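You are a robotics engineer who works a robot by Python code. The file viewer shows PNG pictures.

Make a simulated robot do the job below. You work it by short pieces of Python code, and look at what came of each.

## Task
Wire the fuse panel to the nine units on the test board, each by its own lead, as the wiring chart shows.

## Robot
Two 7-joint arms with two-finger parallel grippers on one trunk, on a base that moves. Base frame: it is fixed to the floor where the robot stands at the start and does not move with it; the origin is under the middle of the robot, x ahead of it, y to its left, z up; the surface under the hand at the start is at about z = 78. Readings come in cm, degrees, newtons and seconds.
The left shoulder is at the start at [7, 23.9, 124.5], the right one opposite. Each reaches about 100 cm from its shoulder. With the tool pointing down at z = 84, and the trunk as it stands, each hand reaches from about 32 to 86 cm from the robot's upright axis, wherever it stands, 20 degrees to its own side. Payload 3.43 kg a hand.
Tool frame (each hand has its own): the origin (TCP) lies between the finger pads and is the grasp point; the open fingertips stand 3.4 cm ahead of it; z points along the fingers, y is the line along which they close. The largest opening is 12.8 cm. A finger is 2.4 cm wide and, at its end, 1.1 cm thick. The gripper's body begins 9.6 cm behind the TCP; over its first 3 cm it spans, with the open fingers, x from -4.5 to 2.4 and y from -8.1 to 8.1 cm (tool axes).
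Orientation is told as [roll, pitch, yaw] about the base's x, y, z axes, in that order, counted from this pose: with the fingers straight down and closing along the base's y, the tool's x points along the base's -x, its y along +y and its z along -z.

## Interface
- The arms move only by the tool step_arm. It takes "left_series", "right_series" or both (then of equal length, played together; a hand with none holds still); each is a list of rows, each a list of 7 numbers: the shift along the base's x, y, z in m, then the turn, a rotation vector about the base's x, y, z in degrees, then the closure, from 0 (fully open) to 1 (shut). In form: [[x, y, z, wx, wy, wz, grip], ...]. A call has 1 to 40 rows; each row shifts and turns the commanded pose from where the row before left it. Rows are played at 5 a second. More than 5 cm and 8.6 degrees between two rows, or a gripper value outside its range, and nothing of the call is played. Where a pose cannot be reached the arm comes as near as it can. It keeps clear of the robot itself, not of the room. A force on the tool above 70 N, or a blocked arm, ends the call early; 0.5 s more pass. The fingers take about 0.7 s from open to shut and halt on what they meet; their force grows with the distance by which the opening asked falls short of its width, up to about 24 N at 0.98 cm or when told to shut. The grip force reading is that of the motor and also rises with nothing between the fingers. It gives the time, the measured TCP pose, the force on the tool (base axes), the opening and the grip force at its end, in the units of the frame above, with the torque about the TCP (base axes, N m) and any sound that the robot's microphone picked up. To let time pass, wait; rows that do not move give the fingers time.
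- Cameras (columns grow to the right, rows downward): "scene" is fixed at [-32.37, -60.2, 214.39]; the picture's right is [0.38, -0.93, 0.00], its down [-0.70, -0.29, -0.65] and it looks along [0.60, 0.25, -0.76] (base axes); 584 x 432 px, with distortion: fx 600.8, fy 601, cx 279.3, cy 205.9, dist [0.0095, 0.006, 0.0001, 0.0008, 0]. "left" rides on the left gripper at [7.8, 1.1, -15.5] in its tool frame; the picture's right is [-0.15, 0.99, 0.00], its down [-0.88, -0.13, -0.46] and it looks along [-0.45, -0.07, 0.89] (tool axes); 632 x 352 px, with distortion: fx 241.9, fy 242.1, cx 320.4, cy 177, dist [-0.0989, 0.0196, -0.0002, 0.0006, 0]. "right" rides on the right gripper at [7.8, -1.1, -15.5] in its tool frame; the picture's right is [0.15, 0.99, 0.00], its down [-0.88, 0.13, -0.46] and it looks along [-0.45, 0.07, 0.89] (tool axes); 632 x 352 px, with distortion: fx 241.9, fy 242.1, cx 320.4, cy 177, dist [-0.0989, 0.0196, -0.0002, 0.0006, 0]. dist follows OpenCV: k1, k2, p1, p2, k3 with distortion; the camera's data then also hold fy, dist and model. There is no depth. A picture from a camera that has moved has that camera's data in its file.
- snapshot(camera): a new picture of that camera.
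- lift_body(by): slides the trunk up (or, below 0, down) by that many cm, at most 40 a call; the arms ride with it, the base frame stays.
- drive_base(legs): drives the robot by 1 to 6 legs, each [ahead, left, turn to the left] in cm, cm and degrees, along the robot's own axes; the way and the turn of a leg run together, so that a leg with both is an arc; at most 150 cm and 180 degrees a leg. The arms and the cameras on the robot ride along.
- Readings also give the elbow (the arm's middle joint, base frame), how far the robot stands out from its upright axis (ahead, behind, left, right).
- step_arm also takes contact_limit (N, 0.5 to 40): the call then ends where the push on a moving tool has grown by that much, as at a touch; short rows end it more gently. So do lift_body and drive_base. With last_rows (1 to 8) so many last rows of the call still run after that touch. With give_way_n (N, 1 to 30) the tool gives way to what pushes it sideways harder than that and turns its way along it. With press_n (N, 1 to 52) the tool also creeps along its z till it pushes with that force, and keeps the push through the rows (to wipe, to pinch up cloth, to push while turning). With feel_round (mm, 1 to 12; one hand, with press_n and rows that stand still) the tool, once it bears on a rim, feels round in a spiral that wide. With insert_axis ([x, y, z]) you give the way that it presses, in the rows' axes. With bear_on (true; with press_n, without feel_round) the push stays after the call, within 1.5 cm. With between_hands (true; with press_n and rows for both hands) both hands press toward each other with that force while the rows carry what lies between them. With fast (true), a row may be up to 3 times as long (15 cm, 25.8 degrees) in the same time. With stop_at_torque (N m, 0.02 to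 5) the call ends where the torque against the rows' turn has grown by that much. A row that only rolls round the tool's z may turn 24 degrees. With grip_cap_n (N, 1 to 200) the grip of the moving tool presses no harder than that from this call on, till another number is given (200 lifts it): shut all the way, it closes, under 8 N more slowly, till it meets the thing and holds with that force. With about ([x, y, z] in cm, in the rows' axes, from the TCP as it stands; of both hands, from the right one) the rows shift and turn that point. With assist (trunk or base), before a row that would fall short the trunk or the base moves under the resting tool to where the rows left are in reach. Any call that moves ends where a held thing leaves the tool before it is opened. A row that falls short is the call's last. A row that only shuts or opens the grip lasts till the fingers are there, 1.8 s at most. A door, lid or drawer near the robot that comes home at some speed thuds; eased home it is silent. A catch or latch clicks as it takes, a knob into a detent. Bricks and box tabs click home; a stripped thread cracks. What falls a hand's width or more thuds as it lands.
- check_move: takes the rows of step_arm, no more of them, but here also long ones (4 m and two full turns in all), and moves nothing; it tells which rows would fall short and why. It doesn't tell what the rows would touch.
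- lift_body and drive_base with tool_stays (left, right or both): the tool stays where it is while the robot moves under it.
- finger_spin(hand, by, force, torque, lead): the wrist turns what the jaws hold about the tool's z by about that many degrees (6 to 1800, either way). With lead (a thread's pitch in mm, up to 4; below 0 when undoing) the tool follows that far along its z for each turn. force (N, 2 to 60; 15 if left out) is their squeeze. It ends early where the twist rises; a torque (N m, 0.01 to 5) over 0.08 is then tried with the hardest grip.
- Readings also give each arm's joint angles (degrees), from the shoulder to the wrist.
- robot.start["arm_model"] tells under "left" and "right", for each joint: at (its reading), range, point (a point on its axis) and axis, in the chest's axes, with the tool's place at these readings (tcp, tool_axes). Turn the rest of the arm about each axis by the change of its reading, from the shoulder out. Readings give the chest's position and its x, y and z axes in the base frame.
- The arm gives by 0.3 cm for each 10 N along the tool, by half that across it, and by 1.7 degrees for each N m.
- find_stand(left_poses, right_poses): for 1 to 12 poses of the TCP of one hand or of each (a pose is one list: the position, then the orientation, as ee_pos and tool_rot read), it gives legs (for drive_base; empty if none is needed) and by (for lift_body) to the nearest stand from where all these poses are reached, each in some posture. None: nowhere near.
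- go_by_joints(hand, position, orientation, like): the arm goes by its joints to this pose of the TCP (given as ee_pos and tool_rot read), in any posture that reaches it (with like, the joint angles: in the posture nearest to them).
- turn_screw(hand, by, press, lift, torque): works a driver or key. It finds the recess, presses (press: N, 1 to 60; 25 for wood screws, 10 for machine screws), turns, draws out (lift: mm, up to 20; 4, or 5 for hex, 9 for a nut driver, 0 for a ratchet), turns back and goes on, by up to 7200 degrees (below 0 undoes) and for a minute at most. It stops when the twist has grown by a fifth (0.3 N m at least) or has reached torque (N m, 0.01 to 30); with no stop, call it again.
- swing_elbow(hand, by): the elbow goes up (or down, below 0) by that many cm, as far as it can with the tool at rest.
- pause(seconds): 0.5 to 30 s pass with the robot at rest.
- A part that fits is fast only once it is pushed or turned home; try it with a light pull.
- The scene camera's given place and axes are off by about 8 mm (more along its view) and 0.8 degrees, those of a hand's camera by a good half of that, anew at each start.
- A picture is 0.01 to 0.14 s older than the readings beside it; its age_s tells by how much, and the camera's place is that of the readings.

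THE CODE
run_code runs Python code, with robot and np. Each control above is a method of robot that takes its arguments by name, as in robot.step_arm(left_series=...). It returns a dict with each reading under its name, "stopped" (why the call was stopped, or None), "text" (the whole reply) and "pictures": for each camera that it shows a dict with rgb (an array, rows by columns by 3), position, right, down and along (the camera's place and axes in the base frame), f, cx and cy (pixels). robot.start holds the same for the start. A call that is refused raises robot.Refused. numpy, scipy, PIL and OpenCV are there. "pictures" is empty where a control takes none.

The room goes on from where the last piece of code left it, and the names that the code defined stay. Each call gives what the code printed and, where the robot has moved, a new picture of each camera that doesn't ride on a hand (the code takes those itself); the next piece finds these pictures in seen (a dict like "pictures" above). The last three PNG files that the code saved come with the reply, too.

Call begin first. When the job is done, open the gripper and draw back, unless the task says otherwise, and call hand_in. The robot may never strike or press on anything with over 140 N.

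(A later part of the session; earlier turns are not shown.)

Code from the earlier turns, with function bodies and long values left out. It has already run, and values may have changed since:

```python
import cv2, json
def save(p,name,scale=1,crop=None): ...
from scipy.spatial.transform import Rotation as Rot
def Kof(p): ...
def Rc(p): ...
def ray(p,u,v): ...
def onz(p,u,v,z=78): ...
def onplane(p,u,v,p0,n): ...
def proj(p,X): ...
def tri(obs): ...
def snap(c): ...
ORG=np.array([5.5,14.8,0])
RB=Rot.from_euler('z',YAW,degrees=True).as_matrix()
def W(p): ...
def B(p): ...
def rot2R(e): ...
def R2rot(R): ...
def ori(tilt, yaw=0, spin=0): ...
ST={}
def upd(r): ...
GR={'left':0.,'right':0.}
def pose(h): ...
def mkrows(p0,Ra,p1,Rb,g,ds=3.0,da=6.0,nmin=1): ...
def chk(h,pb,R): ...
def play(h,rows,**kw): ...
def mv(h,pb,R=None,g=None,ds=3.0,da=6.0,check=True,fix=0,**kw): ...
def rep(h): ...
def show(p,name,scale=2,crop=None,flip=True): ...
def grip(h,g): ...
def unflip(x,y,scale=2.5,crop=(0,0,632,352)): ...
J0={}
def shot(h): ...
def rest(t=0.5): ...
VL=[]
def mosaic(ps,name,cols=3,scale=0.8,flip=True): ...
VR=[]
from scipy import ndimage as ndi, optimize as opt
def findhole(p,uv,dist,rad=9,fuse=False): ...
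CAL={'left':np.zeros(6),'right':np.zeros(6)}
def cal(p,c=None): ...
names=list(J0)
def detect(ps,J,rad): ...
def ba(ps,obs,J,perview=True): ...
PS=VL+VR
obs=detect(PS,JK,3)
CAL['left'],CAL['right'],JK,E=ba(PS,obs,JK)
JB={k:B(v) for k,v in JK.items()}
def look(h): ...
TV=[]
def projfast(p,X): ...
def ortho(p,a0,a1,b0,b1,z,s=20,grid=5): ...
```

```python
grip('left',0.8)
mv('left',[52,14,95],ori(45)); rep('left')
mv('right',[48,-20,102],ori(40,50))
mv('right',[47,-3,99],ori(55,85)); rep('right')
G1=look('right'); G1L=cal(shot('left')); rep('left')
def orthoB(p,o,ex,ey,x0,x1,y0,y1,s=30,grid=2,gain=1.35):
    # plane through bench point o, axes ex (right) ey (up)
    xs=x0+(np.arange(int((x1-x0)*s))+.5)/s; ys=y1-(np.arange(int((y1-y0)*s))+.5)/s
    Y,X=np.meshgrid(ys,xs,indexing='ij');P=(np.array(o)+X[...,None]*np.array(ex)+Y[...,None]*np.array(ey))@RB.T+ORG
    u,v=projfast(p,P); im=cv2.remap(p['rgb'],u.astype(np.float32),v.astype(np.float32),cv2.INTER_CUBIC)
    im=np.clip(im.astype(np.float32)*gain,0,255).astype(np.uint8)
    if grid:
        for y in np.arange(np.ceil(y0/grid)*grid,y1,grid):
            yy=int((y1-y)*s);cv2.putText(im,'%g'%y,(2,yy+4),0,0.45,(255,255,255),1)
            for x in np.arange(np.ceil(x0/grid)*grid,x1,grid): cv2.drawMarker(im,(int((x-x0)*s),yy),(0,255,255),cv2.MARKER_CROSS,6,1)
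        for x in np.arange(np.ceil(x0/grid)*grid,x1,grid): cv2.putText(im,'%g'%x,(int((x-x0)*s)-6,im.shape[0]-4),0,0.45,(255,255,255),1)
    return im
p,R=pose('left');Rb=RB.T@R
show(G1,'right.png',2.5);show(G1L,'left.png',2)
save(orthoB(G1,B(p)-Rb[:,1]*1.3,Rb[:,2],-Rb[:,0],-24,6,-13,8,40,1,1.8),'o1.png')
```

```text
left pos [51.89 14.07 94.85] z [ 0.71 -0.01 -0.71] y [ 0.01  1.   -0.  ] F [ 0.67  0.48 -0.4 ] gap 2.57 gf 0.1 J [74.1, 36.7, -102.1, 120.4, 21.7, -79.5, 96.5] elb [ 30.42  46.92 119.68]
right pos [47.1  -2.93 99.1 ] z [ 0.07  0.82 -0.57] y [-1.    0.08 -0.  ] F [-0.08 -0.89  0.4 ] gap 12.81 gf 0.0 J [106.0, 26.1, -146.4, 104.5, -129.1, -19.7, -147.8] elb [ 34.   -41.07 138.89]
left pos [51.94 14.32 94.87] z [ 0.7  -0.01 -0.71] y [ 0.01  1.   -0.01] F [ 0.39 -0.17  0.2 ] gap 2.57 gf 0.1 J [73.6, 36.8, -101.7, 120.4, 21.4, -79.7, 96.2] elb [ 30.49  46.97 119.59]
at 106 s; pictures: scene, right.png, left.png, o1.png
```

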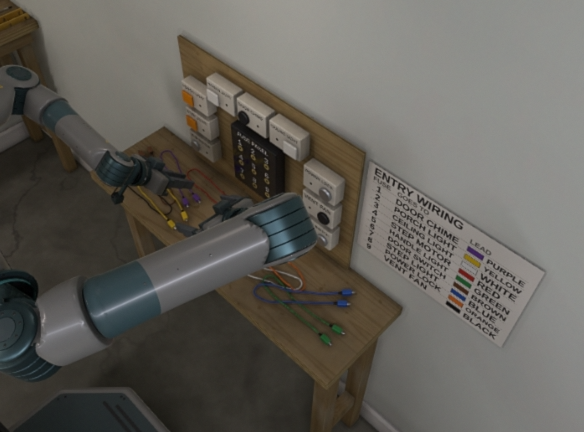

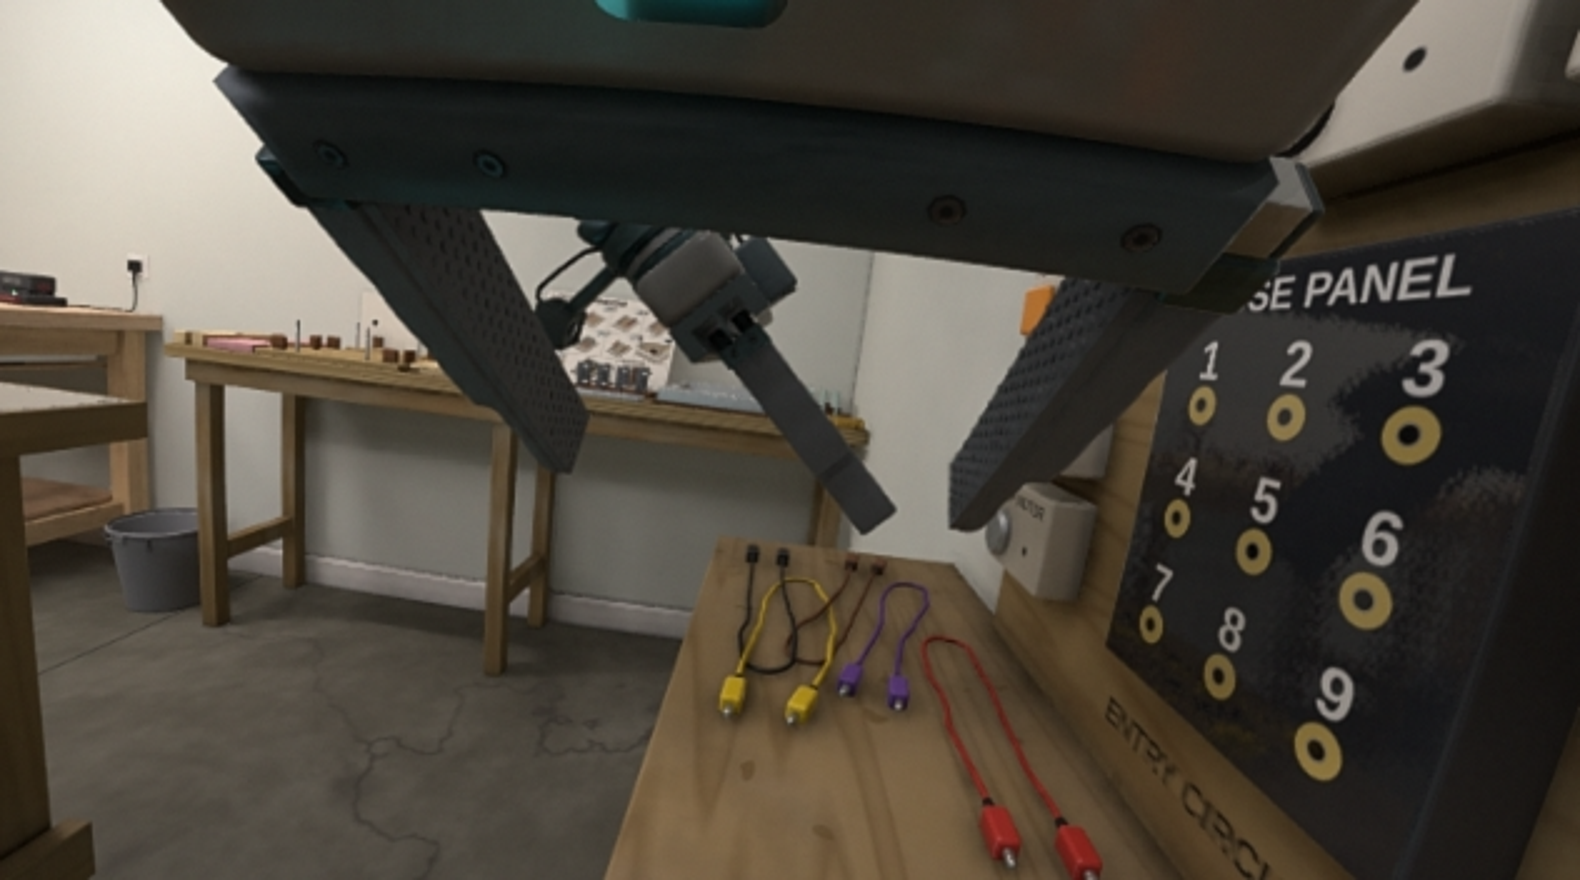

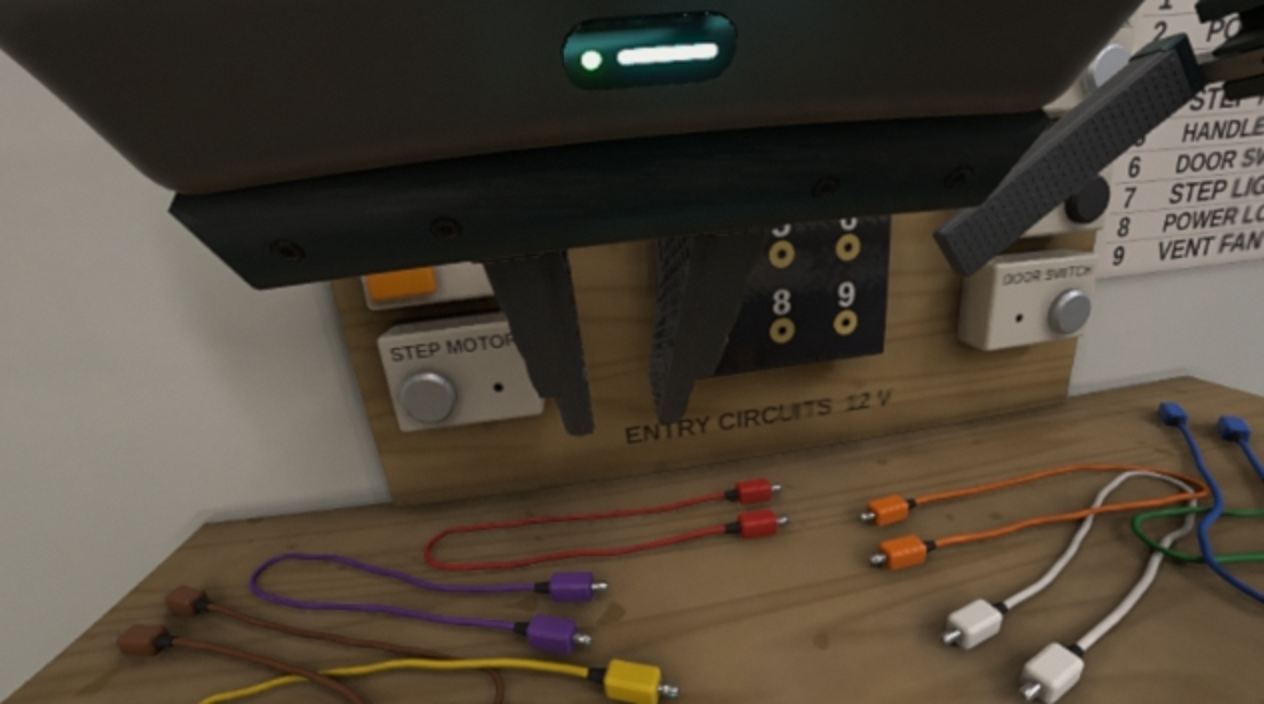

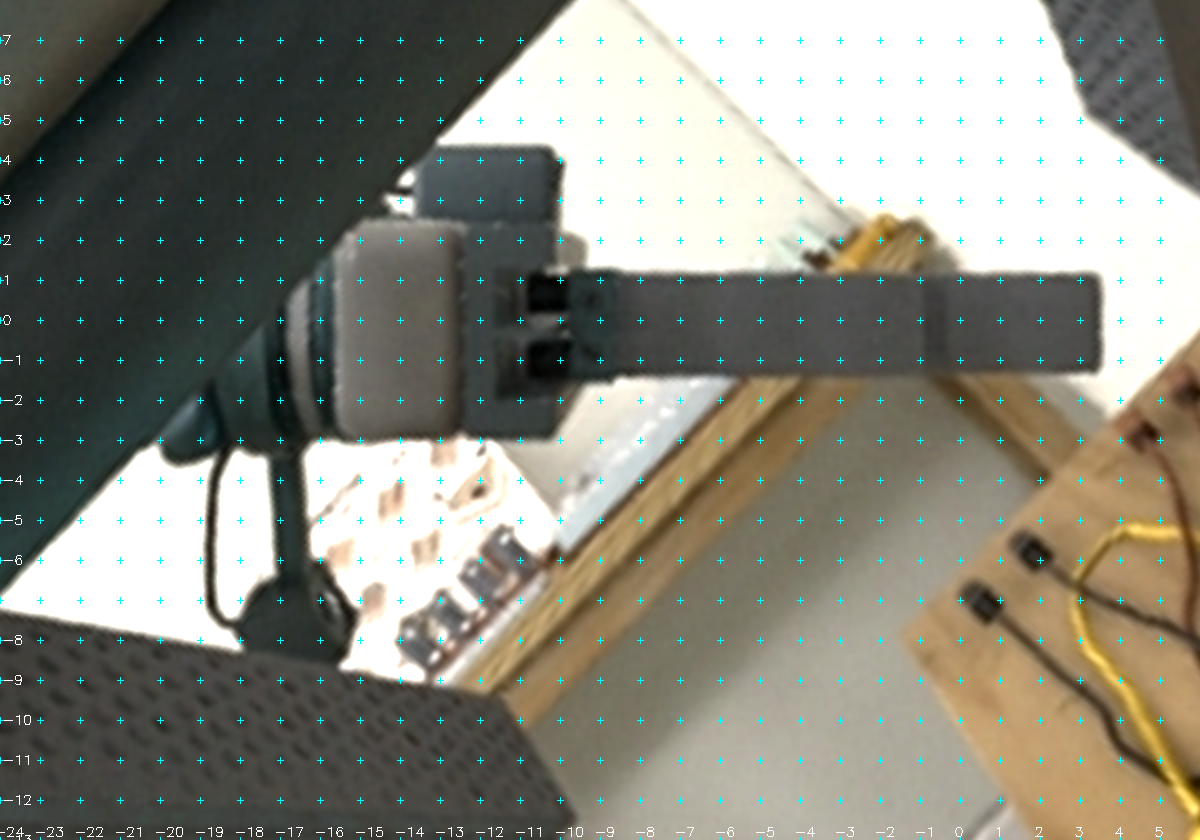

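```python
mv('right',[48,-20,104],ori(35,30)); mv('right',[46,-30,108],ori(25,0)); rep('right')
grip('left',0.3)
PV=[]
mv('left',[52,15,87],ori(25)); PV.append(look('left'))
mv('left',[54,15,86],ori(-5)); PV.append(look('left'))
mv('left',[50,17,87],ori(20,-60)); PV.append(look('left'));rep('left')
mosaic(PV,'m.png',2,1.25)
save(np.hstack([ortho(p,45,55,11,19,78.6,60,1) for p in PV]),'o1.png')
```

```text
right pos [ 46.22 -30.01 107.95] z [ 0.42  0.   -0.91] y [-0.  1.  0.] F [0.47 0.72 0.9 ] gap 12.81 gf 0.0 J [114.9, 56.7, -122.7, 127.3, -111.5, 64.3, -104.5] elb [ 19.56 -57.91 139.32]
left pos [50.03 17.19 87.05] z [ 0.17 -0.3  -0.94] y [ 0.86  0.5  -0.  ] F [ 0.61 -0.73  0.8 ] gap 8.94 gf 0.3 J [73.7, 43.1, -98.9, 101.4, 72.9, -52.9, 2.4] elb [ 27.73  51.11 120.33]
at 118 s; pictures: scene, m.png, o1.png
```

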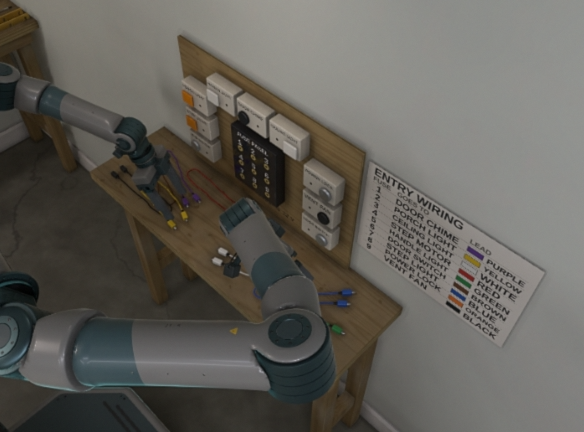

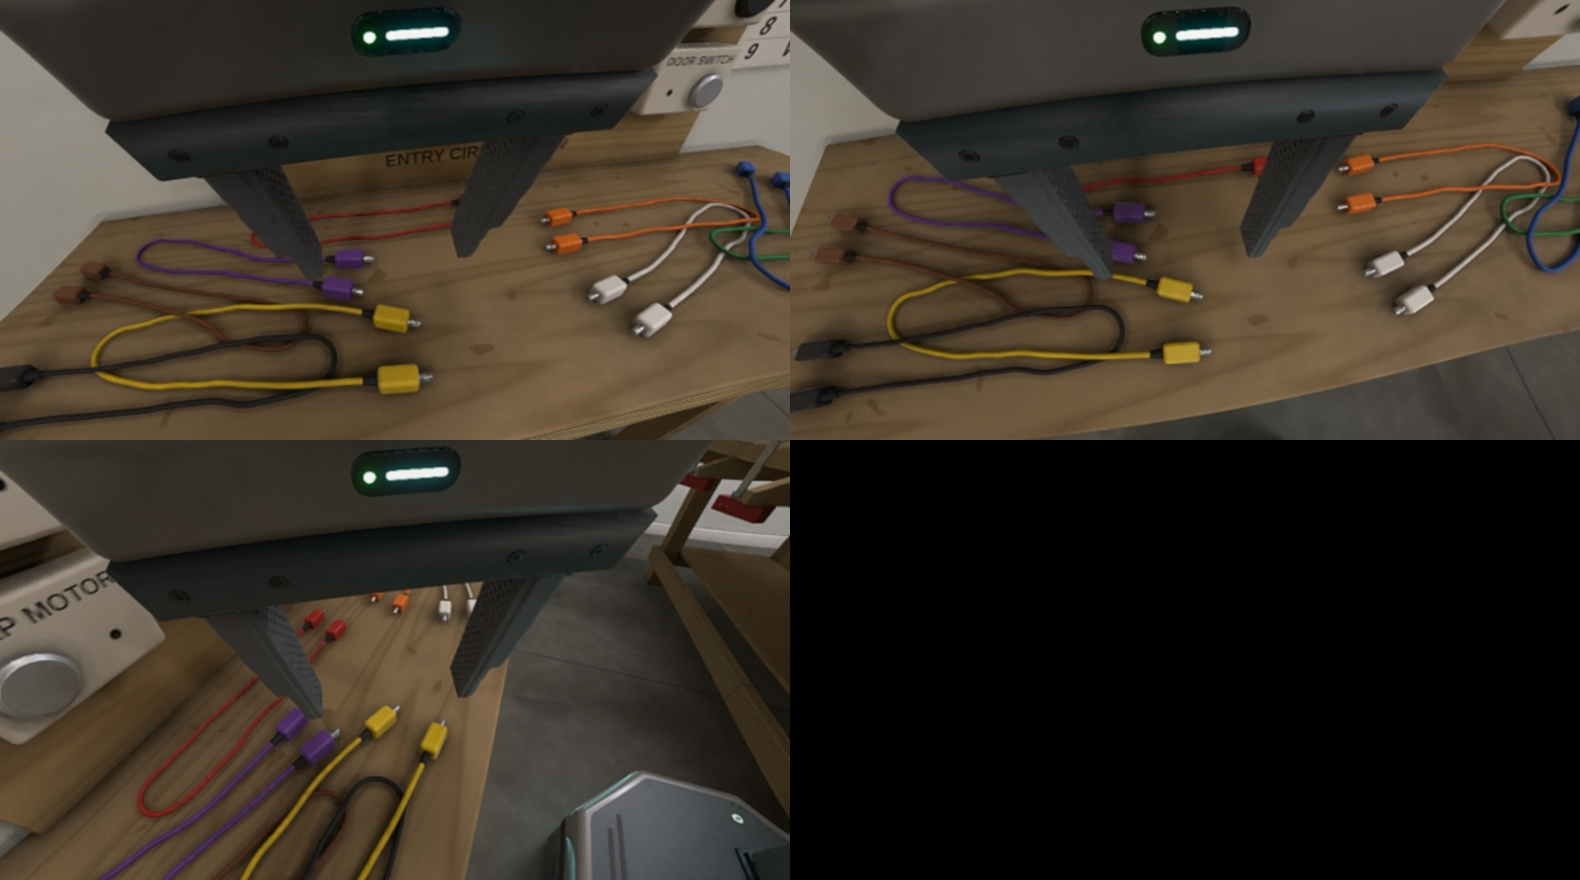

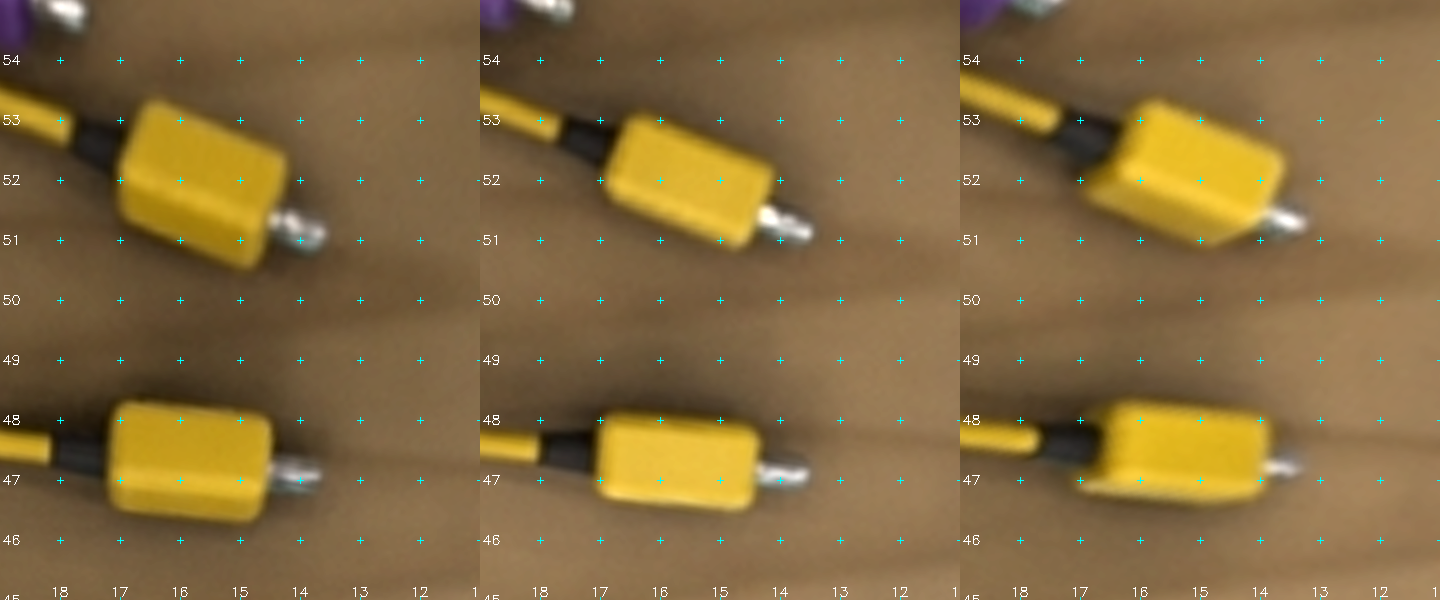

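```python
from scipy.spatial import ConvexHull
PL=dict(L=2.6,Wd=1.3,r=0.2,pin=0.9)
def plugpts(c,Rp,L=None,Wd=None):
    L=L or PL['L'];Wd=Wd or PL['Wd'];r=PL['r']
    s=np.array([[i,j,k] for i in(-1,1) for j in(-1,1) for k in(-1,1)],float)
    return (s*np.array([L/2-r,Wd/2-r,Wd/2-r]))@Rp.T+c
def Rplug(yaw,pitch=0,roll=0): return Rot.from_euler('xyz',[roll,-pitch,yaw],degrees=True).as_matrix()
def sdist(p,c,Rp,U,V,L=None,Wd=None):
    P=plugpts(c,Rp,L,Wd)@RB.T+ORG; u,v=projfast(p,P); pts=np.c_[u,v]; h=ConvexHull(pts); q=pts[h.vertices]
    X=np.stack([U,V],-1); d=np.full(U.shape,1e9)
    for i in range(len(q)):
        a=q[i];e=q[(i+1)%len(q)]-a; t=np.clip(((X-a)@e)/(e@e),0,1); d=np.minimum(d,np.linalg.norm(X-a-t[...,None]*e,axis=-1))
    inside=np.max(X@h.equations[:,:2].T+h.equations[:,2],-1)<0
    sc=p['f']/((P.mean(0)-p['position'])@p['along'])
    return np.where(inside,-d,d)-PL['r']*sc,sc
def feat(rgb,col):
    f=rgb.astype(np.float32); s=f.sum(-1,keepdims=True)+30
    ch=(f+10)/s*300; lum=np.log(s)*({'black':22,'white':25,'brown':5}.get(col,3))
    return np.concatenate([ch,lum],-1)
def plugmask(p,col,c,Rp):
    uv=proj(p,W(c)); m=int(242/np.linalg.norm(W(c)-p['position'])*3.2)
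    u0,u1,v0,v1=max(0,int(uv[0])-m),min(632,int(uv[0])+m),max(0,int(uv[1])-m),min(352,int(uv[1])+m)
    V,U=np.mgrid[v0:v1,u0:u1].astype(float); rgb=p['rgb'][v0:v1,u0:u1]; F=feat(rgb,col)
    d,sc=sdist(p,c,Rp,U,V); fg=np.median(F[d<-0.25*sc],0); bg=np.median(F[(d>0.3*sc)&(d<1.0*sc)],0)
    e=fg-bg; al=np.clip(((F-bg)@e)/(e@e),0,1); return U,V,np.clip((al-0.5)*1.6+0.5,0,1),sc,rgb
def fitplug(ps,col,a,b,yaw,z=None,free=False,out=None,pitch=0,roll=0):
    x=np.array([a,b,yaw,z or ZP,PL['L'],PL['Wd']]); nf=6 if free else 3
    for it in range(3):
        Ms=[plugmask(p,col,x[[0,1,3]],Rplug(x[2],pitch,roll)) for p in ps]
        def f(y):
            xx=x.copy();xx[:nf]=y;o=[]
            for p,(U,V,al,sc,_) in zip(ps,Ms):
                d,_=sdist(p,xx[[0,1,3]],Rplug(xx[2],pitch,roll),U,V,xx[4],xx[5]); o.append((1/(1+np.exp(np.clip(d/(0.5 if it else 1.2),-40,40)))-al).ravel())
            return np.concatenate(o)
        x[:nf]=opt.least_squares(f,x[:nf],x_scale=[.1,.1,3,.1,.1,.1][:nf],diff_step=None,max_nfev=20).x
    if out is not None:
        for p in ps: out.append(overlay(p,x[[0,1,3]],Rplug(x[2],pitch,roll),x[4],x[5]))
    return x if free else x[:3]
def overlay(p,c,Rp,L=None,Wd=None,half=4.0,size=300,extra=()):
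    uv=proj(p,W(c)); m=242/((W(c)-p['position'])@p['along'])*half
    g=(np.arange(size)+.5)/size*2*m-m; V,U=np.meshgrid(uv[1]-g,uv[0]-g,indexing='ij')
    im=cv2.remap(p['rgb'],U.astype(np.float32),V.astype(np.float32),cv2.INTER_CUBIC); im=np.clip(im*1.35,0,255).astype(np.uint8)
    d,_=sdist(p,c,Rp,U,V,L,Wd); cs,_=cv2.findContours((d<0).astype(np.uint8),cv2.RETR_EXTERNAL,cv2.CHAIN_APPROX_NONE)
    for cc in cs:
        for q in cc[::4,0]: im[q[1],q[0]]=(0,255,255)
    for X,colr in [(c+Rp[:,0]*(PL['L']/2+PL['pin']),(255,0,255)),(c-Rp[:,0]*(PL['L']/2+1.0),(0,255,0))]+[(e,(255,0,0)) for e in extra]:
        q=(uv-proj(p,W(X))+m)/(2*m)*size; cv2.drawMarker(im,(int(q[0]),int(q[1])),colr,cv2.MARKER_CROSS,7,1)
    return im
def tiles(ims,name,cols=5):
    h,w=ims[0].shape[:2];n=len(ims);cols=min(cols,n);M=np.zeros((h*((n+cols-1)//cols),w*cols,3),np.uint8)
    for i,im in enumerate(ims): M[(i//cols)*h:(i//cols+1)*h,(i%cols)*w:(i%cols+1)*w]=im
    save(M,name)
ZP=78.65
o=[]
print(fitplug(PV+[TV[4],TV[5],TV[0]],'yellow',47.3,15.7,-94,free=True,out=o))
print(fitplug(PV+[TV[4],TV[5],TV[0]],'yellow',52,15.6,-112,free=True,out=o))
for p in PV+[TV[4],TV[5],TV[0]]: print(fitplug([p],'yellow',47.3,15.7,-94),fitplug([p],'yellow',52,15.6,-112))
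tiles(o,'o1.png',6)
```

```text
[ 47.37  15.79 -95.01  78.66   2.57   1.43]
[  51.94   15.59 -111.95   78.74    2.47    1.44]
[ 47.26  15.89 -95.41] [  51.81   15.71 -109.55]
[ 47.41  15.77 -94.7 ] [  52.03   15.58 -111.04]
[ 47.51  15.42 -96.88] [  52.06   15.33 -113.16]
[ 47.39  15.61 -97.47] [  51.96   15.44 -113.63]
[ 47.39  15.91 -92.74] [  52.04   15.71 -109.5 ]
[ 47.31  15.82 -90.77] [  51.92   15.6  -114.73]
at 118 s; pictures: o1.png
```

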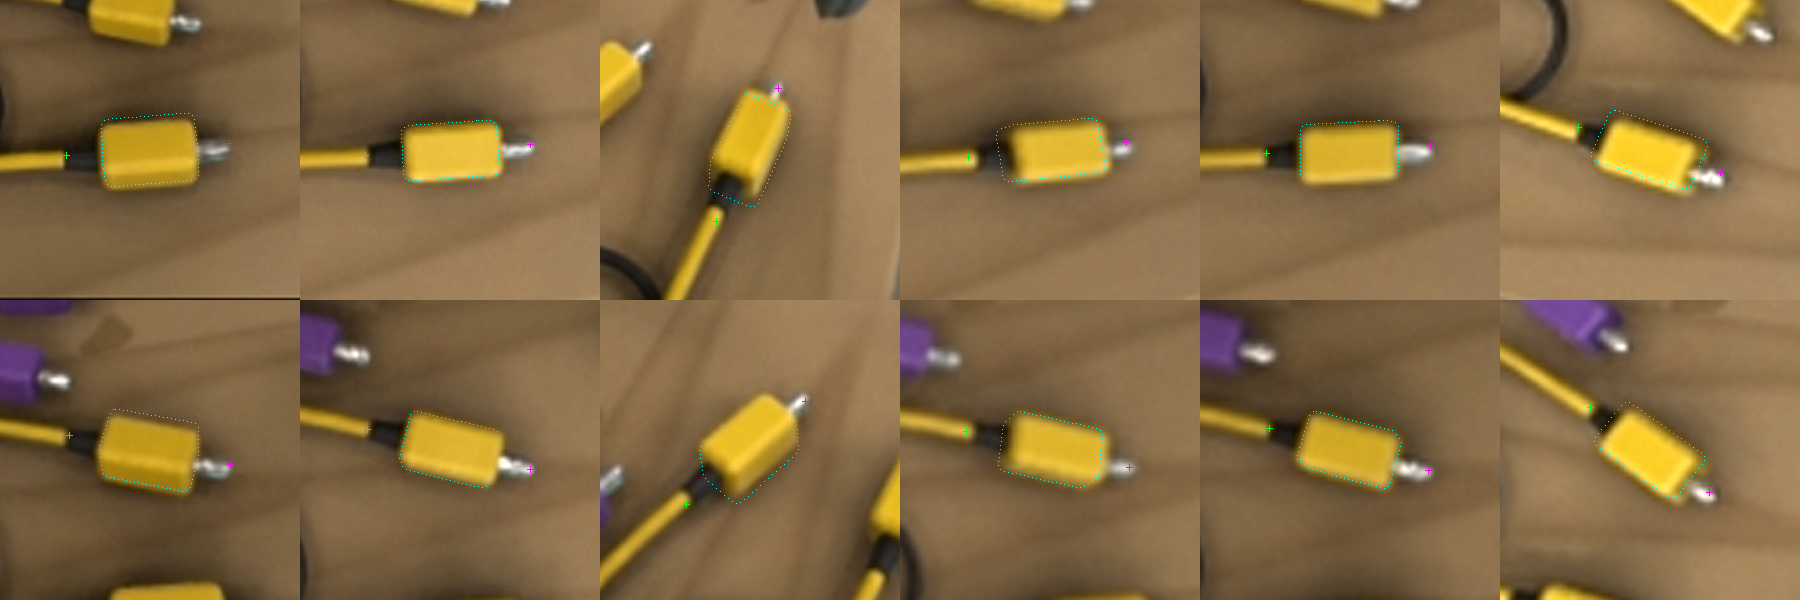

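```python
PL['Wd']=1.4;ZP=78.7
def segd(p,A,Bq,U,V):
    a=proj(p,W(A));e=proj(p,W(Bq))-a;X=np.stack([U,V],-1);t=np.clip(((X-a)@e)/(e@e+1e-9),0,1);return np.linalg.norm(X-a-t[...,None]*e,axis=-1)
def wmask(p,c,Rp,U,V,sc):
    ax=Rp[:,0];cam=B(p['position'])-c;w=np.ones(U.shape)
    w[segd(p,c-ax*(1.5 if cam@ax<0 else 2.0),c-ax*4.5,U,V)<0.47*sc]=0
    w[segd(p,c+ax*(1.4 if cam@ax>0 else 1.9),c+ax*2.2,U,V)<0.36*sc]=0
    return w
def fitplug(ps,col,a,b,yaw,z=None,free=False,out=None,pitch=0,roll=0):
    x=np.array([a,b,yaw,z or ZP,PL['L'],PL['Wd']],float); nf=6 if free is True else (free or 3)
    for it in range(4):
        Ms=[plugmask(p,col,x[[0,1,3]],Rplug(x[2],pitch,roll)) for p in ps]
        Ws=[]
        for p,M in zip(ps,Ms):
            w=wmask(p,x[[0,1,3]],Rplug(x[2],pitch,roll),M[0],M[1],M[3]) if it else np.ones(M[0].shape)
            d,_=sdist(p,x[[0,1,3]],Rplug(x[2],pitch,roll),M[0],M[1]); Ws.append(w*(d<M[3]*(0.9 if it<2 else 0.5)))
        def f(y):
            xx=x.copy();xx[:nf]=y;o=[]
            for p,(U,V,al,sc,_),w in zip(ps,Ms,Ws):
                d,_=sdist(p,xx[[0,1,3]],Rplug(xx[2],pitch,roll),U,V,xx[4],xx[5]); o.append((w*(1/(1+np.exp(np.clip(d/(0.5 if it else 1.2),-40,40)))-al)).ravel())
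            return np.concatenate(o)
        x[:nf]=opt.least_squares(f,x[:nf],x_scale=[.1,.1,3,.1,.1,.1][:nf],max_nfev=20).x
    if out is not None:
        for p in ps: out.append(overlay(p,x[[0,1,3]],Rplug(x[2],pitch,roll),x[4],x[5]))
    return x[:nf]
for p in PV+[TV[4],TV[5],TV[0]]: print(fitplug([p],'yellow',47.3,15.7,-94),fitplug([p],'yellow',52,15.6,-112))
guess={'Y1':('yellow',47.3,15.7,-94,[4,5]),'Y2':('yellow',52,15.6,-112,[4,5]),'P1':('purple',55.6,19.4,-108,[3,4]),'P2':('purple',59,18.3,-100,[3,4]),'R1':('red',61.9,5.6,-92,[5,0]),'R2':('red',65.8,4.4,-88,[5,0]),
'K1':('black',47.3,44.1,90,[3,4]),'K2':('black',50.8,44.1,90,[3,4]),'N1':('brown',58.8,45.2,80,[3,4]),'N2':('brown',61.9,44.7,70,[3,5]),
'O1':('orange',56.8,-1.6,90,[0,2]),'O2':('orange',60.8,-3.2,93,[0,2]),'W1':('white',47.7,-3.3,106,[0,1]),'W2':('white',51,-1.9,105,[0,1]),'G1':('green',51,-40.6,-90,[1,2]),'G2':('green',55,-41,-83,[1,2]),'B1':('blue',62,-37,-48,[1,2]),'B2':('blue',64.5,-35.5,-48,[2,0])}
PG={};o=[]
for k,(col,a,b,y,vs) in guess.items():
    oo=[];PG[k]=fitplug([TV[i] for i in vs],col,a,b,y,out=oo);o.append(cv2.resize(oo[0],(220,220)));print(k,PG[k])
tiles(o,'o1.png',6)
```

```text
[ 47.25  15.88 -95.89] [  51.76   15.68 -110.52]
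[ 47.41  15.72 -95.05] [  52.     15.58 -111.21]
[ 47.5   15.56 -95.07] [  52.06   15.43 -111.1 ]
[ 47.38  15.67 -97.24] [  51.95   15.48 -113.15]
[ 47.38  15.9  -92.91] [  52.     15.7  -109.09]
[ 47.29  15.75 -91.28] [  51.85   15.49 -114.06]
Y1 [ 47.39  15.82 -95.5 ]
Y2 [  51.97   15.59 -111.03]
P1 [  55.58   19.42 -110.02]
P2 [ 58.89  18.33 -98.31]
R1 [ 61.8    5.58 -93.32]
R2 [ 65.51   4.46 -92.41]
K1 [47.35 43.99 89.71]
K2 [50.75 44.06 85.05]
N1 [58.62 45.12 79.9 ]
N2 [61.73 44.71 71.08]
O1 [56.68 -1.96 92.6 ]
O2 [60.61 -3.51 96.95]
W1 [ 47.73  -3.65 106.84]
W2 [ 50.99  -2.27 101.58]
G1 [ 50.86 -40.35 -92.22]
G2 [ 54.94 -40.67 -80.1 ]
B1 [ 61.56 -36.66 -49.76]
B2 [ 64.89 -35.36 -43.66]
at 118 s; pictures: o1.png
```

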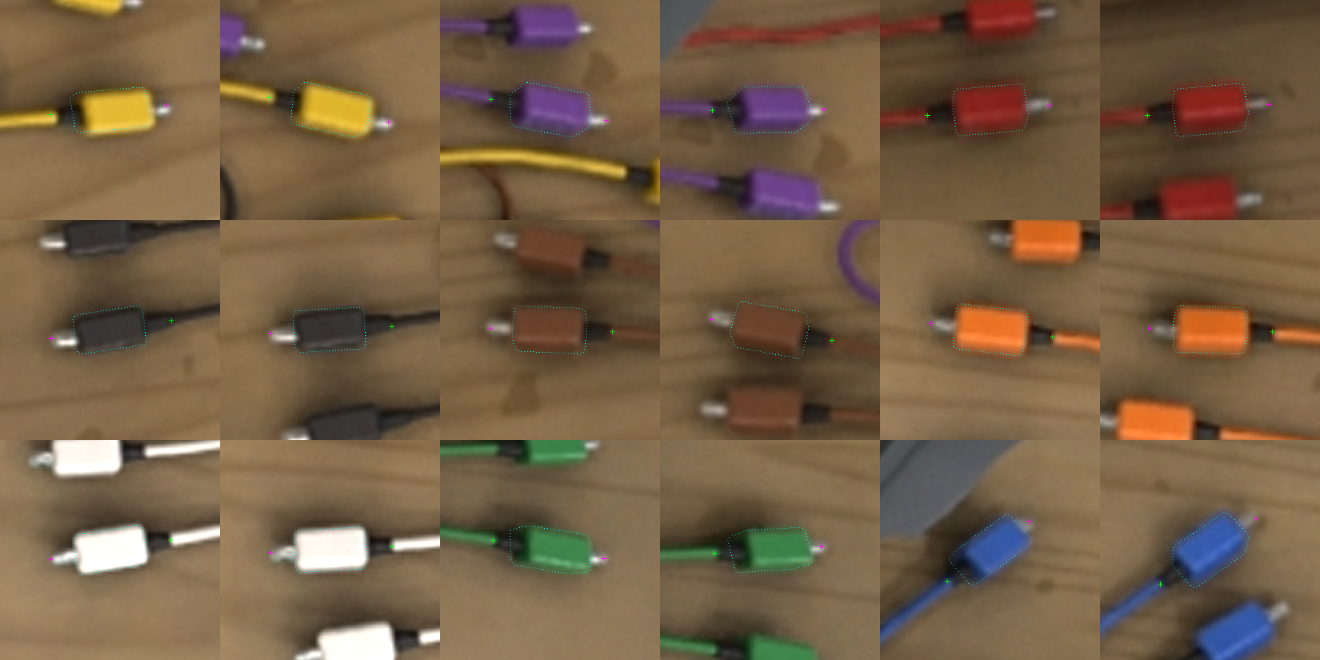

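```python
mv('left',[54,28,92],ori(5,0)); grip('left',0); mv('left',[56,28,88],ori(0)); A1=look('left')
mv('left',[48,36,106],ori(20))
mv('right',[54,-24,98],ori(5)); mv('right',[57,-23,88],ori(0)); A2=look('right'); rep('right')
save(ortho(A1,44,62,15,43,78.3,45,5),'o1.png');save(ortho(A2,44,63,-36,-10,78.3,45,5),'o2.png')
```

```text
right pos [ 57.15 -22.8   88.08] z [-0. -0. -1.] y [ 0.  1. -0.] F [ 1.08 -0.01  0.  ] gap 12.81 gf 0.1 J [89.9, 28.9, -120.6, 78.1, -83.5, 60.0, -132.5] elb [ 34.36 -42.18 128.11]
at 130 s; pictures: scene, o1.png, o2.png
```

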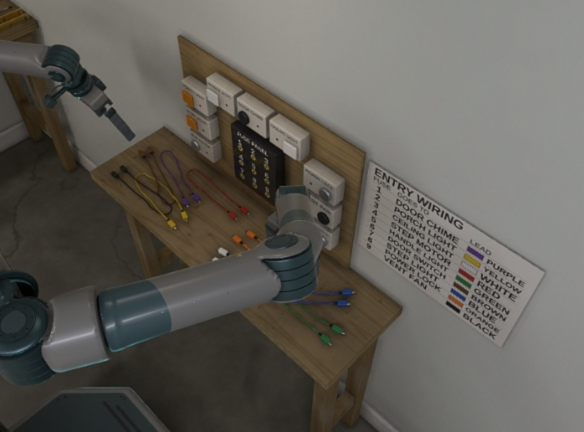

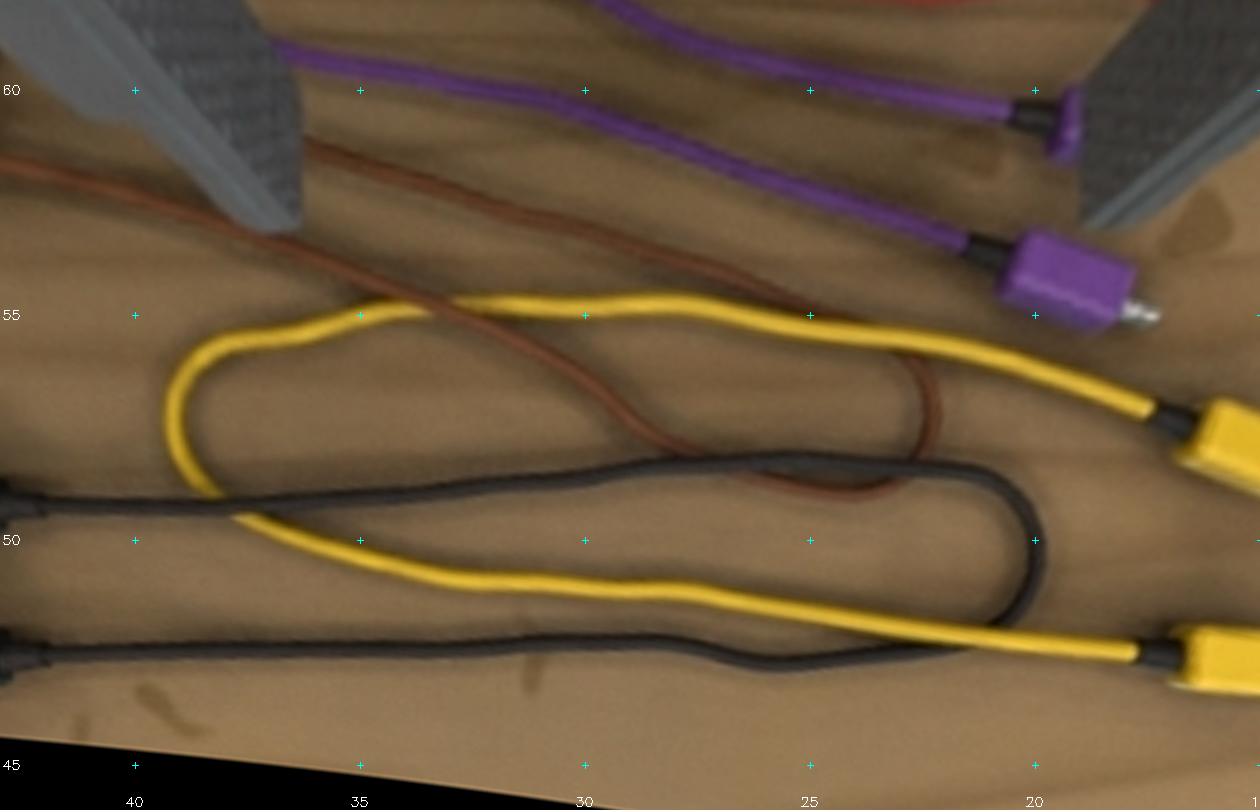

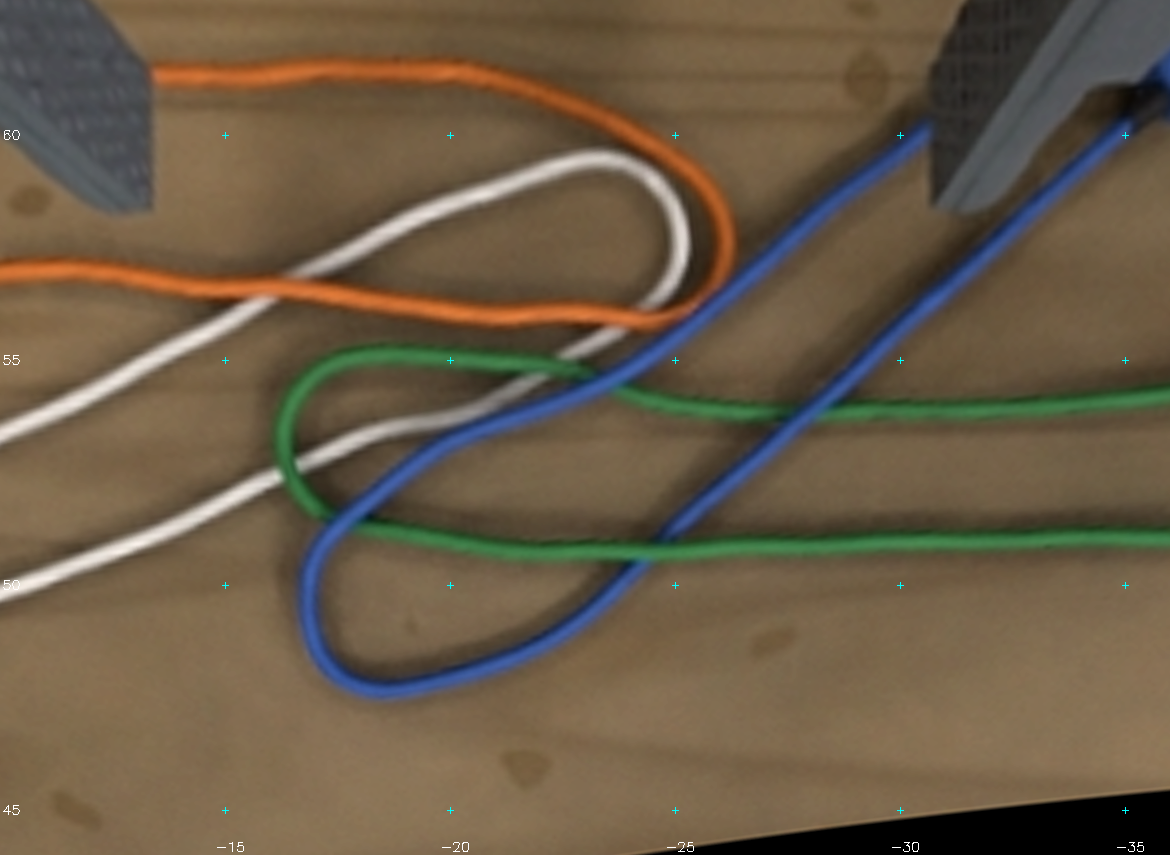

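```python
def boxpts(x0,x1,y0,y1,z0,z1,st=1.2):
    f=lambda a,b:np.linspace(a,b,max(2,int(np.ceil((b-a)/st))+1))
    return np.array(np.meshgrid(f(x0,x1),f(y0,y1),f(z0,z1))).reshape(3,-1).T
_ang=np.linspace(0,2*np.pi,16,endpoint=False)
GBODY=np.vstack([boxpts(-2.6,2.6,-7.2,7.2,-15.7,-9.6),boxpts(-4.5,-2.4,-4,4,-13.8,-9.8),boxpts(5.5,10,-3.2,3.2,-18.5,-14.3)]+[np.c_[r*np.cos(_ang),r*np.sin(_ang),np.full(16,z)] for r,z in((3.6,-17),(4.5,-20),(5.5,-24),(5,-28))])
def gfingers(gap):
    o=[]
    for s in(-1,1):
        for z0,z1,t in((0,3.4,1.1),(-9.6,0,1.9),(-11,-8.5,1.8)):
            o.append(boxpts(-1.2,1.2,*sorted([s*gap/2,s*(gap/2+t)]),z0,z1,0.8))
    return np.vstack(o)
OB={'board':(71,80,-32,34,70,127),'wall':(72.2,90,-200,200,0,300),'panel':(67.35,72,-7.6,10.6,86.3,108.5),'Lun':(67.4,72,18.3,31.8,85.5,112.5),'Run':(67.2,72,-28.8,-15.3,85.5,112.5),'Tun':(67.3,72,-17.3,20.3,110.5,119.5),
 'Lkn':(65.6,72,25.3,31,86,110),'Rkn':(65.6,72,-28,-22.8,86,110),'Tkn1':(65.6,72,14,19.5,111,117),'Tkn2':(65.6,72,3,7.5,111,117),'Tkn3':(65.6,72,-16.5,-11,111,117),'table':(42.7,72.2,-48,51,70,78)}
DONE={}
def obst():
    o=dict(OB)
    for k in DONE: j=JB[k]; o['plug '+k]=(j[0]-3.8,j[0],j[1]-.8,j[1]+.8,j[2]-.8,j[2]+.8)
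    return o
def clear(pb,R,gap,skip=()):
    Rb=RB.T@R; out={}
    for nm,P in(('body',GBODY),('fing',gfingers(gap))):
        X=P@Rb.T+pb
        for k,b in obst().items():
            if k in skip or(nm=='fing' and k=='table' and 'ftable' in skip): continue
            lo=np.array(b[0::2]);hi=np.array(b[1::2]); D=np.maximum(lo-X,X-hi)
            d=np.linalg.norm(np.maximum(D,0),axis=1)+np.minimum(D.max(1),0); out[nm+':'+k]=d.min()
    k=min(out,key=out.get); return round(float(out[k]),2),k
def pathclear(p0,Ra,p1,Rb_,gap,skip=()):
    rv=Rot.from_matrix(Rb_@Ra.T).as_rotvec(); n=int(max(2,np.linalg.norm(p1-p0)/1.5,np.degrees(np.linalg.norm(rv))/4))
    return min(clear(p0+(p1-p0)*t,Rot.from_rotvec(rv*t).as_matrix()@Ra,gap,skip) for t in np.linspace(0,1,n+1)[1:])
def gpose(a,b,yaw,tilt=45,tyaw=None,sc=None,hc=0.1):
    # TCP for a pinch on a plug lying at (a,b); lowest finger corner hc above the bench
    tyaw=yaw if tyaw is None else tyaw; R=ori(tilt,tyaw); Rb=RB.T@R
    if sc is None: sc=-0.75 if tilt>=40 else -1.2*np.cos(np.radians(tilt))
    d=np.array([np.cos(np.radians(tyaw)),np.sin(np.radians(tyaw)),0])
    corner=np.array([a,b,78+hc])+d*sc
    return corner-1.2*Rb[:,0]-3.4*Rb[:,2],R
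def go(h,pb,R=None,g=None,margin=0.8,skip=(),**kw):
    p0,Ra=pose(h); R=Ra if R is None else R
    gap=max(ST[h+'_finger_gap'],12.8*(1-(GR[h] if g is None else g)))
    c=pathclear(B(p0),Ra,np.array(pb,float),R,gap,skip)
    if c[0]<margin: raise RuntimeError('clearance %s'%(c,))
    return mv(h,pb,R,g,**kw)
for ty in(60,70,75,85):
    pb,R=gpose(*PG['O2'],45,ty); print(ty,pb,clear(pb,R,3,('ftable',)))
go('right',[54,-20,96],ori(10))
r=upd(robot.swing_elbow(hand='right',by=-8)); rep('right')
pb,R=gpose(*PG['O2'],45,75)
print(chk('right',pb+[0,0,5],R)['text'])
```

```text
60 [59.45 -5.5  81.35] (4.42, 'body:Run')
70 [59.82 -5.67 81.35] (3.03, 'body:Run')
75 [60.01 -5.73 81.35] (2.23, 'body:Run')
85 [60.4  -5.8  81.35] (0.43, 'body:Run')
right pos [ 54.17 -20.32  96.11] z [ 0.18  0.   -0.98] y [-0.01  1.   -0.  ] F [-1.04  0.45  0.4 ] gap 12.81 gf 0.1 J [87.1, 37.8, -101.9, 99.1, -104.1, 72.1, -116.0] elb [ 31.12 -47.75 127.37]
right hand would fall short: row 8, 9, 10, 11 (row 8: joint 7 at its end (1 is at the shoulder); short by 0.7 cm and 3.0 degrees; another posture of the arm reaches the last pose; with assist the robot looks for a place from which the rows are in reach)
at 133 s; pictures: scene
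```

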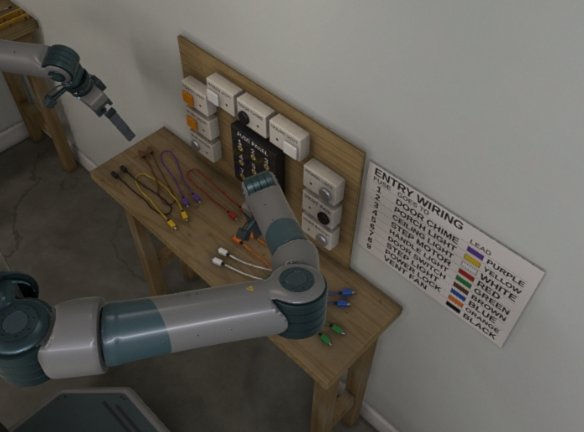

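```python
AM=robot.start['arm_model']
def fk(h,q,cp=None,ca=None):
    m=AM[h];R=np.eye(3);t=np.zeros(3);pts=[]
    for i in range(7):
        p=np.array(m['point'][i]);ax=np.array(m['axis'][i]);ax=ax/np.linalg.norm(ax)
        pts.append(R@p+t)
        Ri=Rot.from_rotvec(ax*np.radians(q[i]-m['at'][i])).as_matrix()
        t=R@(p-Ri@p)+t;R=R@Ri
    cp=np.array(ST['chest position']) if cp is None else cp; ca=np.array(ST['chest axes']).T if ca is None else ca
    T=np.array(m['tool_axes']).T;u,s,vt=np.linalg.svd(T)
    return ca@(R@np.array(m['tcp'])+t)+cp, ca@R@(u@vt), np.array(pts)@ca.T+cp
for h in('left','right'):
    p,R,pts=fk(h,ST[h+'_joint angles']);print(p,pose(h)[0],np.degrees(Rot.from_matrix(R@pose(h)[1].T).magnitude()),pts[3],ST[h+'_elbow'])
def ik(h,pb,R,q0,cp=None,w=0.01):
    lo,hi=np.array(AM[h]['range']).T
    def f(q):
        p,Rq,_=fk(h,q,cp);return np.r_[p-W(pb),Rot.from_matrix(Rq@R.T).as_rotvec(degrees=True)*.3,(q-q0)*w]
    s=opt.least_squares(f,np.clip(q0,lo+3.1,hi-3.1),bounds=(lo+3,hi-3));return s.x,np.linalg.norm(s.fun[:6])
go('right',[38,-30,112],ori(25)); rep('right')
q=np.array(ST['right_joint angles']);q2=q.copy();q2[4]+=180;q2[5]*=-1;q2[6]+=180
print(q2,B(fk('right',q2)[0]))
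for t in np.linspace(0,1,9):
    p,R,pts=fk('right',q+(q2-q)*t);print(B(p),clear(B(p),R,12.8))
```

```text
[ 62.83  31.09 106.29] [ 63.1   30.93 106.03] 0.1522017276320951 [ 43.78  65.83 130.35] [43.49, 65.93, 130.25]
[ 48.16 -23.7   96.34] [ 48.45 -23.96  96.11] 0.29713278348055705 [ 17.17 -40.92 127.45] [16.95, -41.03, 127.37]
right pos [ 37.83 -29.98 112.11] z [ 0.42 -0.   -0.91] y [0. 1. 0.] F [ 0.7  -0.15  0.4 ] gap 12.81 gf 0.1 J [102.4, 65.8, -96.9, 141.1, -107.5, 82.6, -103.4] elb [ 15.64 -61.66 133.97]
[102.4  65.8 -96.9 141.1  72.5 -82.6  76.6] [ 37.44 -29.92 112.23]
[ 37.42 -29.93 112.22] (25.66, 'fing:Rkn')
[ 30.87 -19.79 112.59] (30.36, 'fing:Tkn3')
[ 26.71 -11.66 118.72] (31.59, 'fing:Tkn3')
[ 27.73  -7.25 127.14] (31.01, 'fing:Tkn3')
[ 33.67  -7.16 133.17] (28.2, 'fing:Tkn3')
[ 41.31 -10.8  133.45] (23.98, 'fing:Tkn3')
[ 46.17 -16.75 127.75] (18.1, 'fing:board')
[ 44.96 -23.47 119.13] (16.84, 'fing:Rkn')
[ 37.44 -29.92 112.23] (25.65, 'fing:Rkn')
at 135 s; pictures: scene
```

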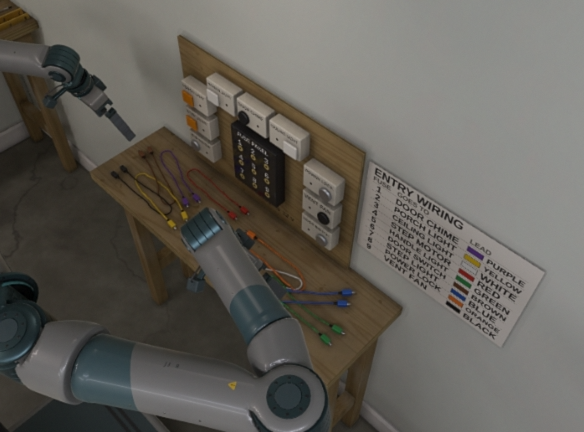

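```python
def goq(h,q):
    p,R,_=fk(h,q); r=upd(robot.go_by_joints(hand=h,position=list(p),orientation=list(R2rot(R)),like=list(q))); print(r['stopped']); rep(h); return r
try:
    goq('right',q+(q2-q)*0.35); goq('right',q+(q2-q)*0.65); goq('right',q2)
except robot.Refused as e: print(e)
print(chk('right',pb+[0,0,5],R)['text'])
```

```text
None
right pos [ 27.21  -7.65 125.47] z [-0.01  0.94 -0.35] y [ 1.    0.   -0.03] F [ 0.37  0.15 -0.1 ] gap 12.81 gf 0.1 J [100.1, 66.0, -93.0, 141.7, -47.8, 25.9, -36.0] elb [ 15.54 -61.92 133.03]
None
right pos [ 42.34 -11.83 132.52] z [ 0.64  0.76 -0.04] y [-0.23  0.14 -0.96] F [-0.07  0.19  0.5 ] gap 12.81 gf 0.1 J [106.2, 66.1, -101.0, 142.1, 6.3, -25.2, 17.4] elb [ 15.19 -61.65 134.85]
None
right pos [ 37.27 -29.98 112.28] z [ 0.42  0.   -0.91] y [0. 1. 0.] F [ 0.17  0.39 -0.2 ] gap 12.81 gf 0.0 J [100.8, 66.3, -93.6, 142.0, 73.3, -84.3, 76.7] elb [ 15.32 -61.74 133.16]
every row is in reach
at 143 s; pictures: scene
```

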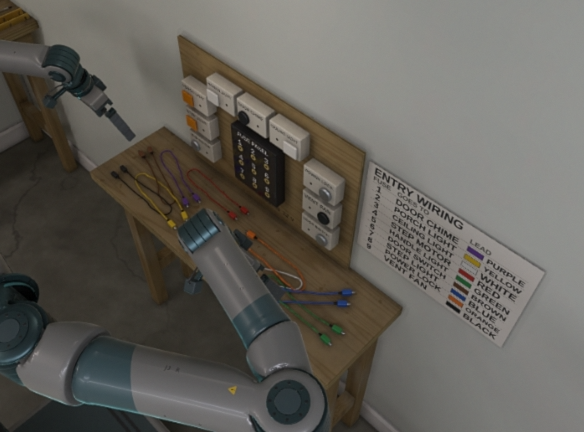

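```python
def boardcheck(p,verbose=True,keys=None):
    ds=[]
    for k in (keys or names):
        if k in DONE: continue
        if (JK[k]-p['position'])@p['along']<5: continue
        f=findhole(p,proj(p,JK[k]),np.linalg.norm(JK[k]-p['position']),6,k.isdigit())
        if f and f[2]>0.8: ds.append((k,(B(onplane(p,f[0],f[1],JK[k],RB[:,0]))-JB[k])[1:]))
    if verbose: print('jack offsets',' '.join('%s(%.2f,%.2f)'%(k,*d) for k,d in ds))
    return dict(ds)
go('right',[56,0,98],ori(45)); boardcheck(look('right')); rep('right')
pb,R=gpose(*PG['O2'],45,75)
go('right',[55,-6,92],ori(45,40),g=0.77)
go('right',pb+[-1,0,5],R); rep('right')
P=look('right'); o=[]; print(fitplug([P],'orange',*PG['O2'],out=o),PG['O2']); boardcheck(P)
show(P,'right.png',2); tiles(o,'o1.png')
```

```text
jack offsets 1(0.08,0.10) 3(0.07,0.09) 4(0.08,0.08) 5(0.08,0.07) 6(0.08,0.07) 7(0.09,0.07) 8(0.08,0.06) 9(0.08,0.07) motor(0.08,0.10) fan(0.09,0.06) switch(0.10,0.06) 2(0.08,0.10)
right pos [56.28  0.29 98.03] z [ 0.7   0.   -0.71] y [-0.01  1.   -0.  ] F [ 0.8  -0.12 -0.5 ] gap 12.81 gf 0.2 J [80.0, 16.3, -102.2, 105.5, 31.0, -82.6, 99.0] elb [ 36.66 -33.   122.67]
right pos [59.08 -5.9  86.4 ] z [ 0.18  0.69 -0.7 ] y [-0.97  0.26  0.  ] F [-0.1  -0.58  0.2 ] gap 2.9 gf 0.1 J [92.8, 18.4, -145.9, 76.5, 31.5, 20.6, 58.8] elb [ 37.24 -35.74 128.8 ]
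[60.6  -3.24 95.18] [60.61 -3.51 96.95]
jack offsets
at 152 s; pictures: scene, right.png, o1.png
```

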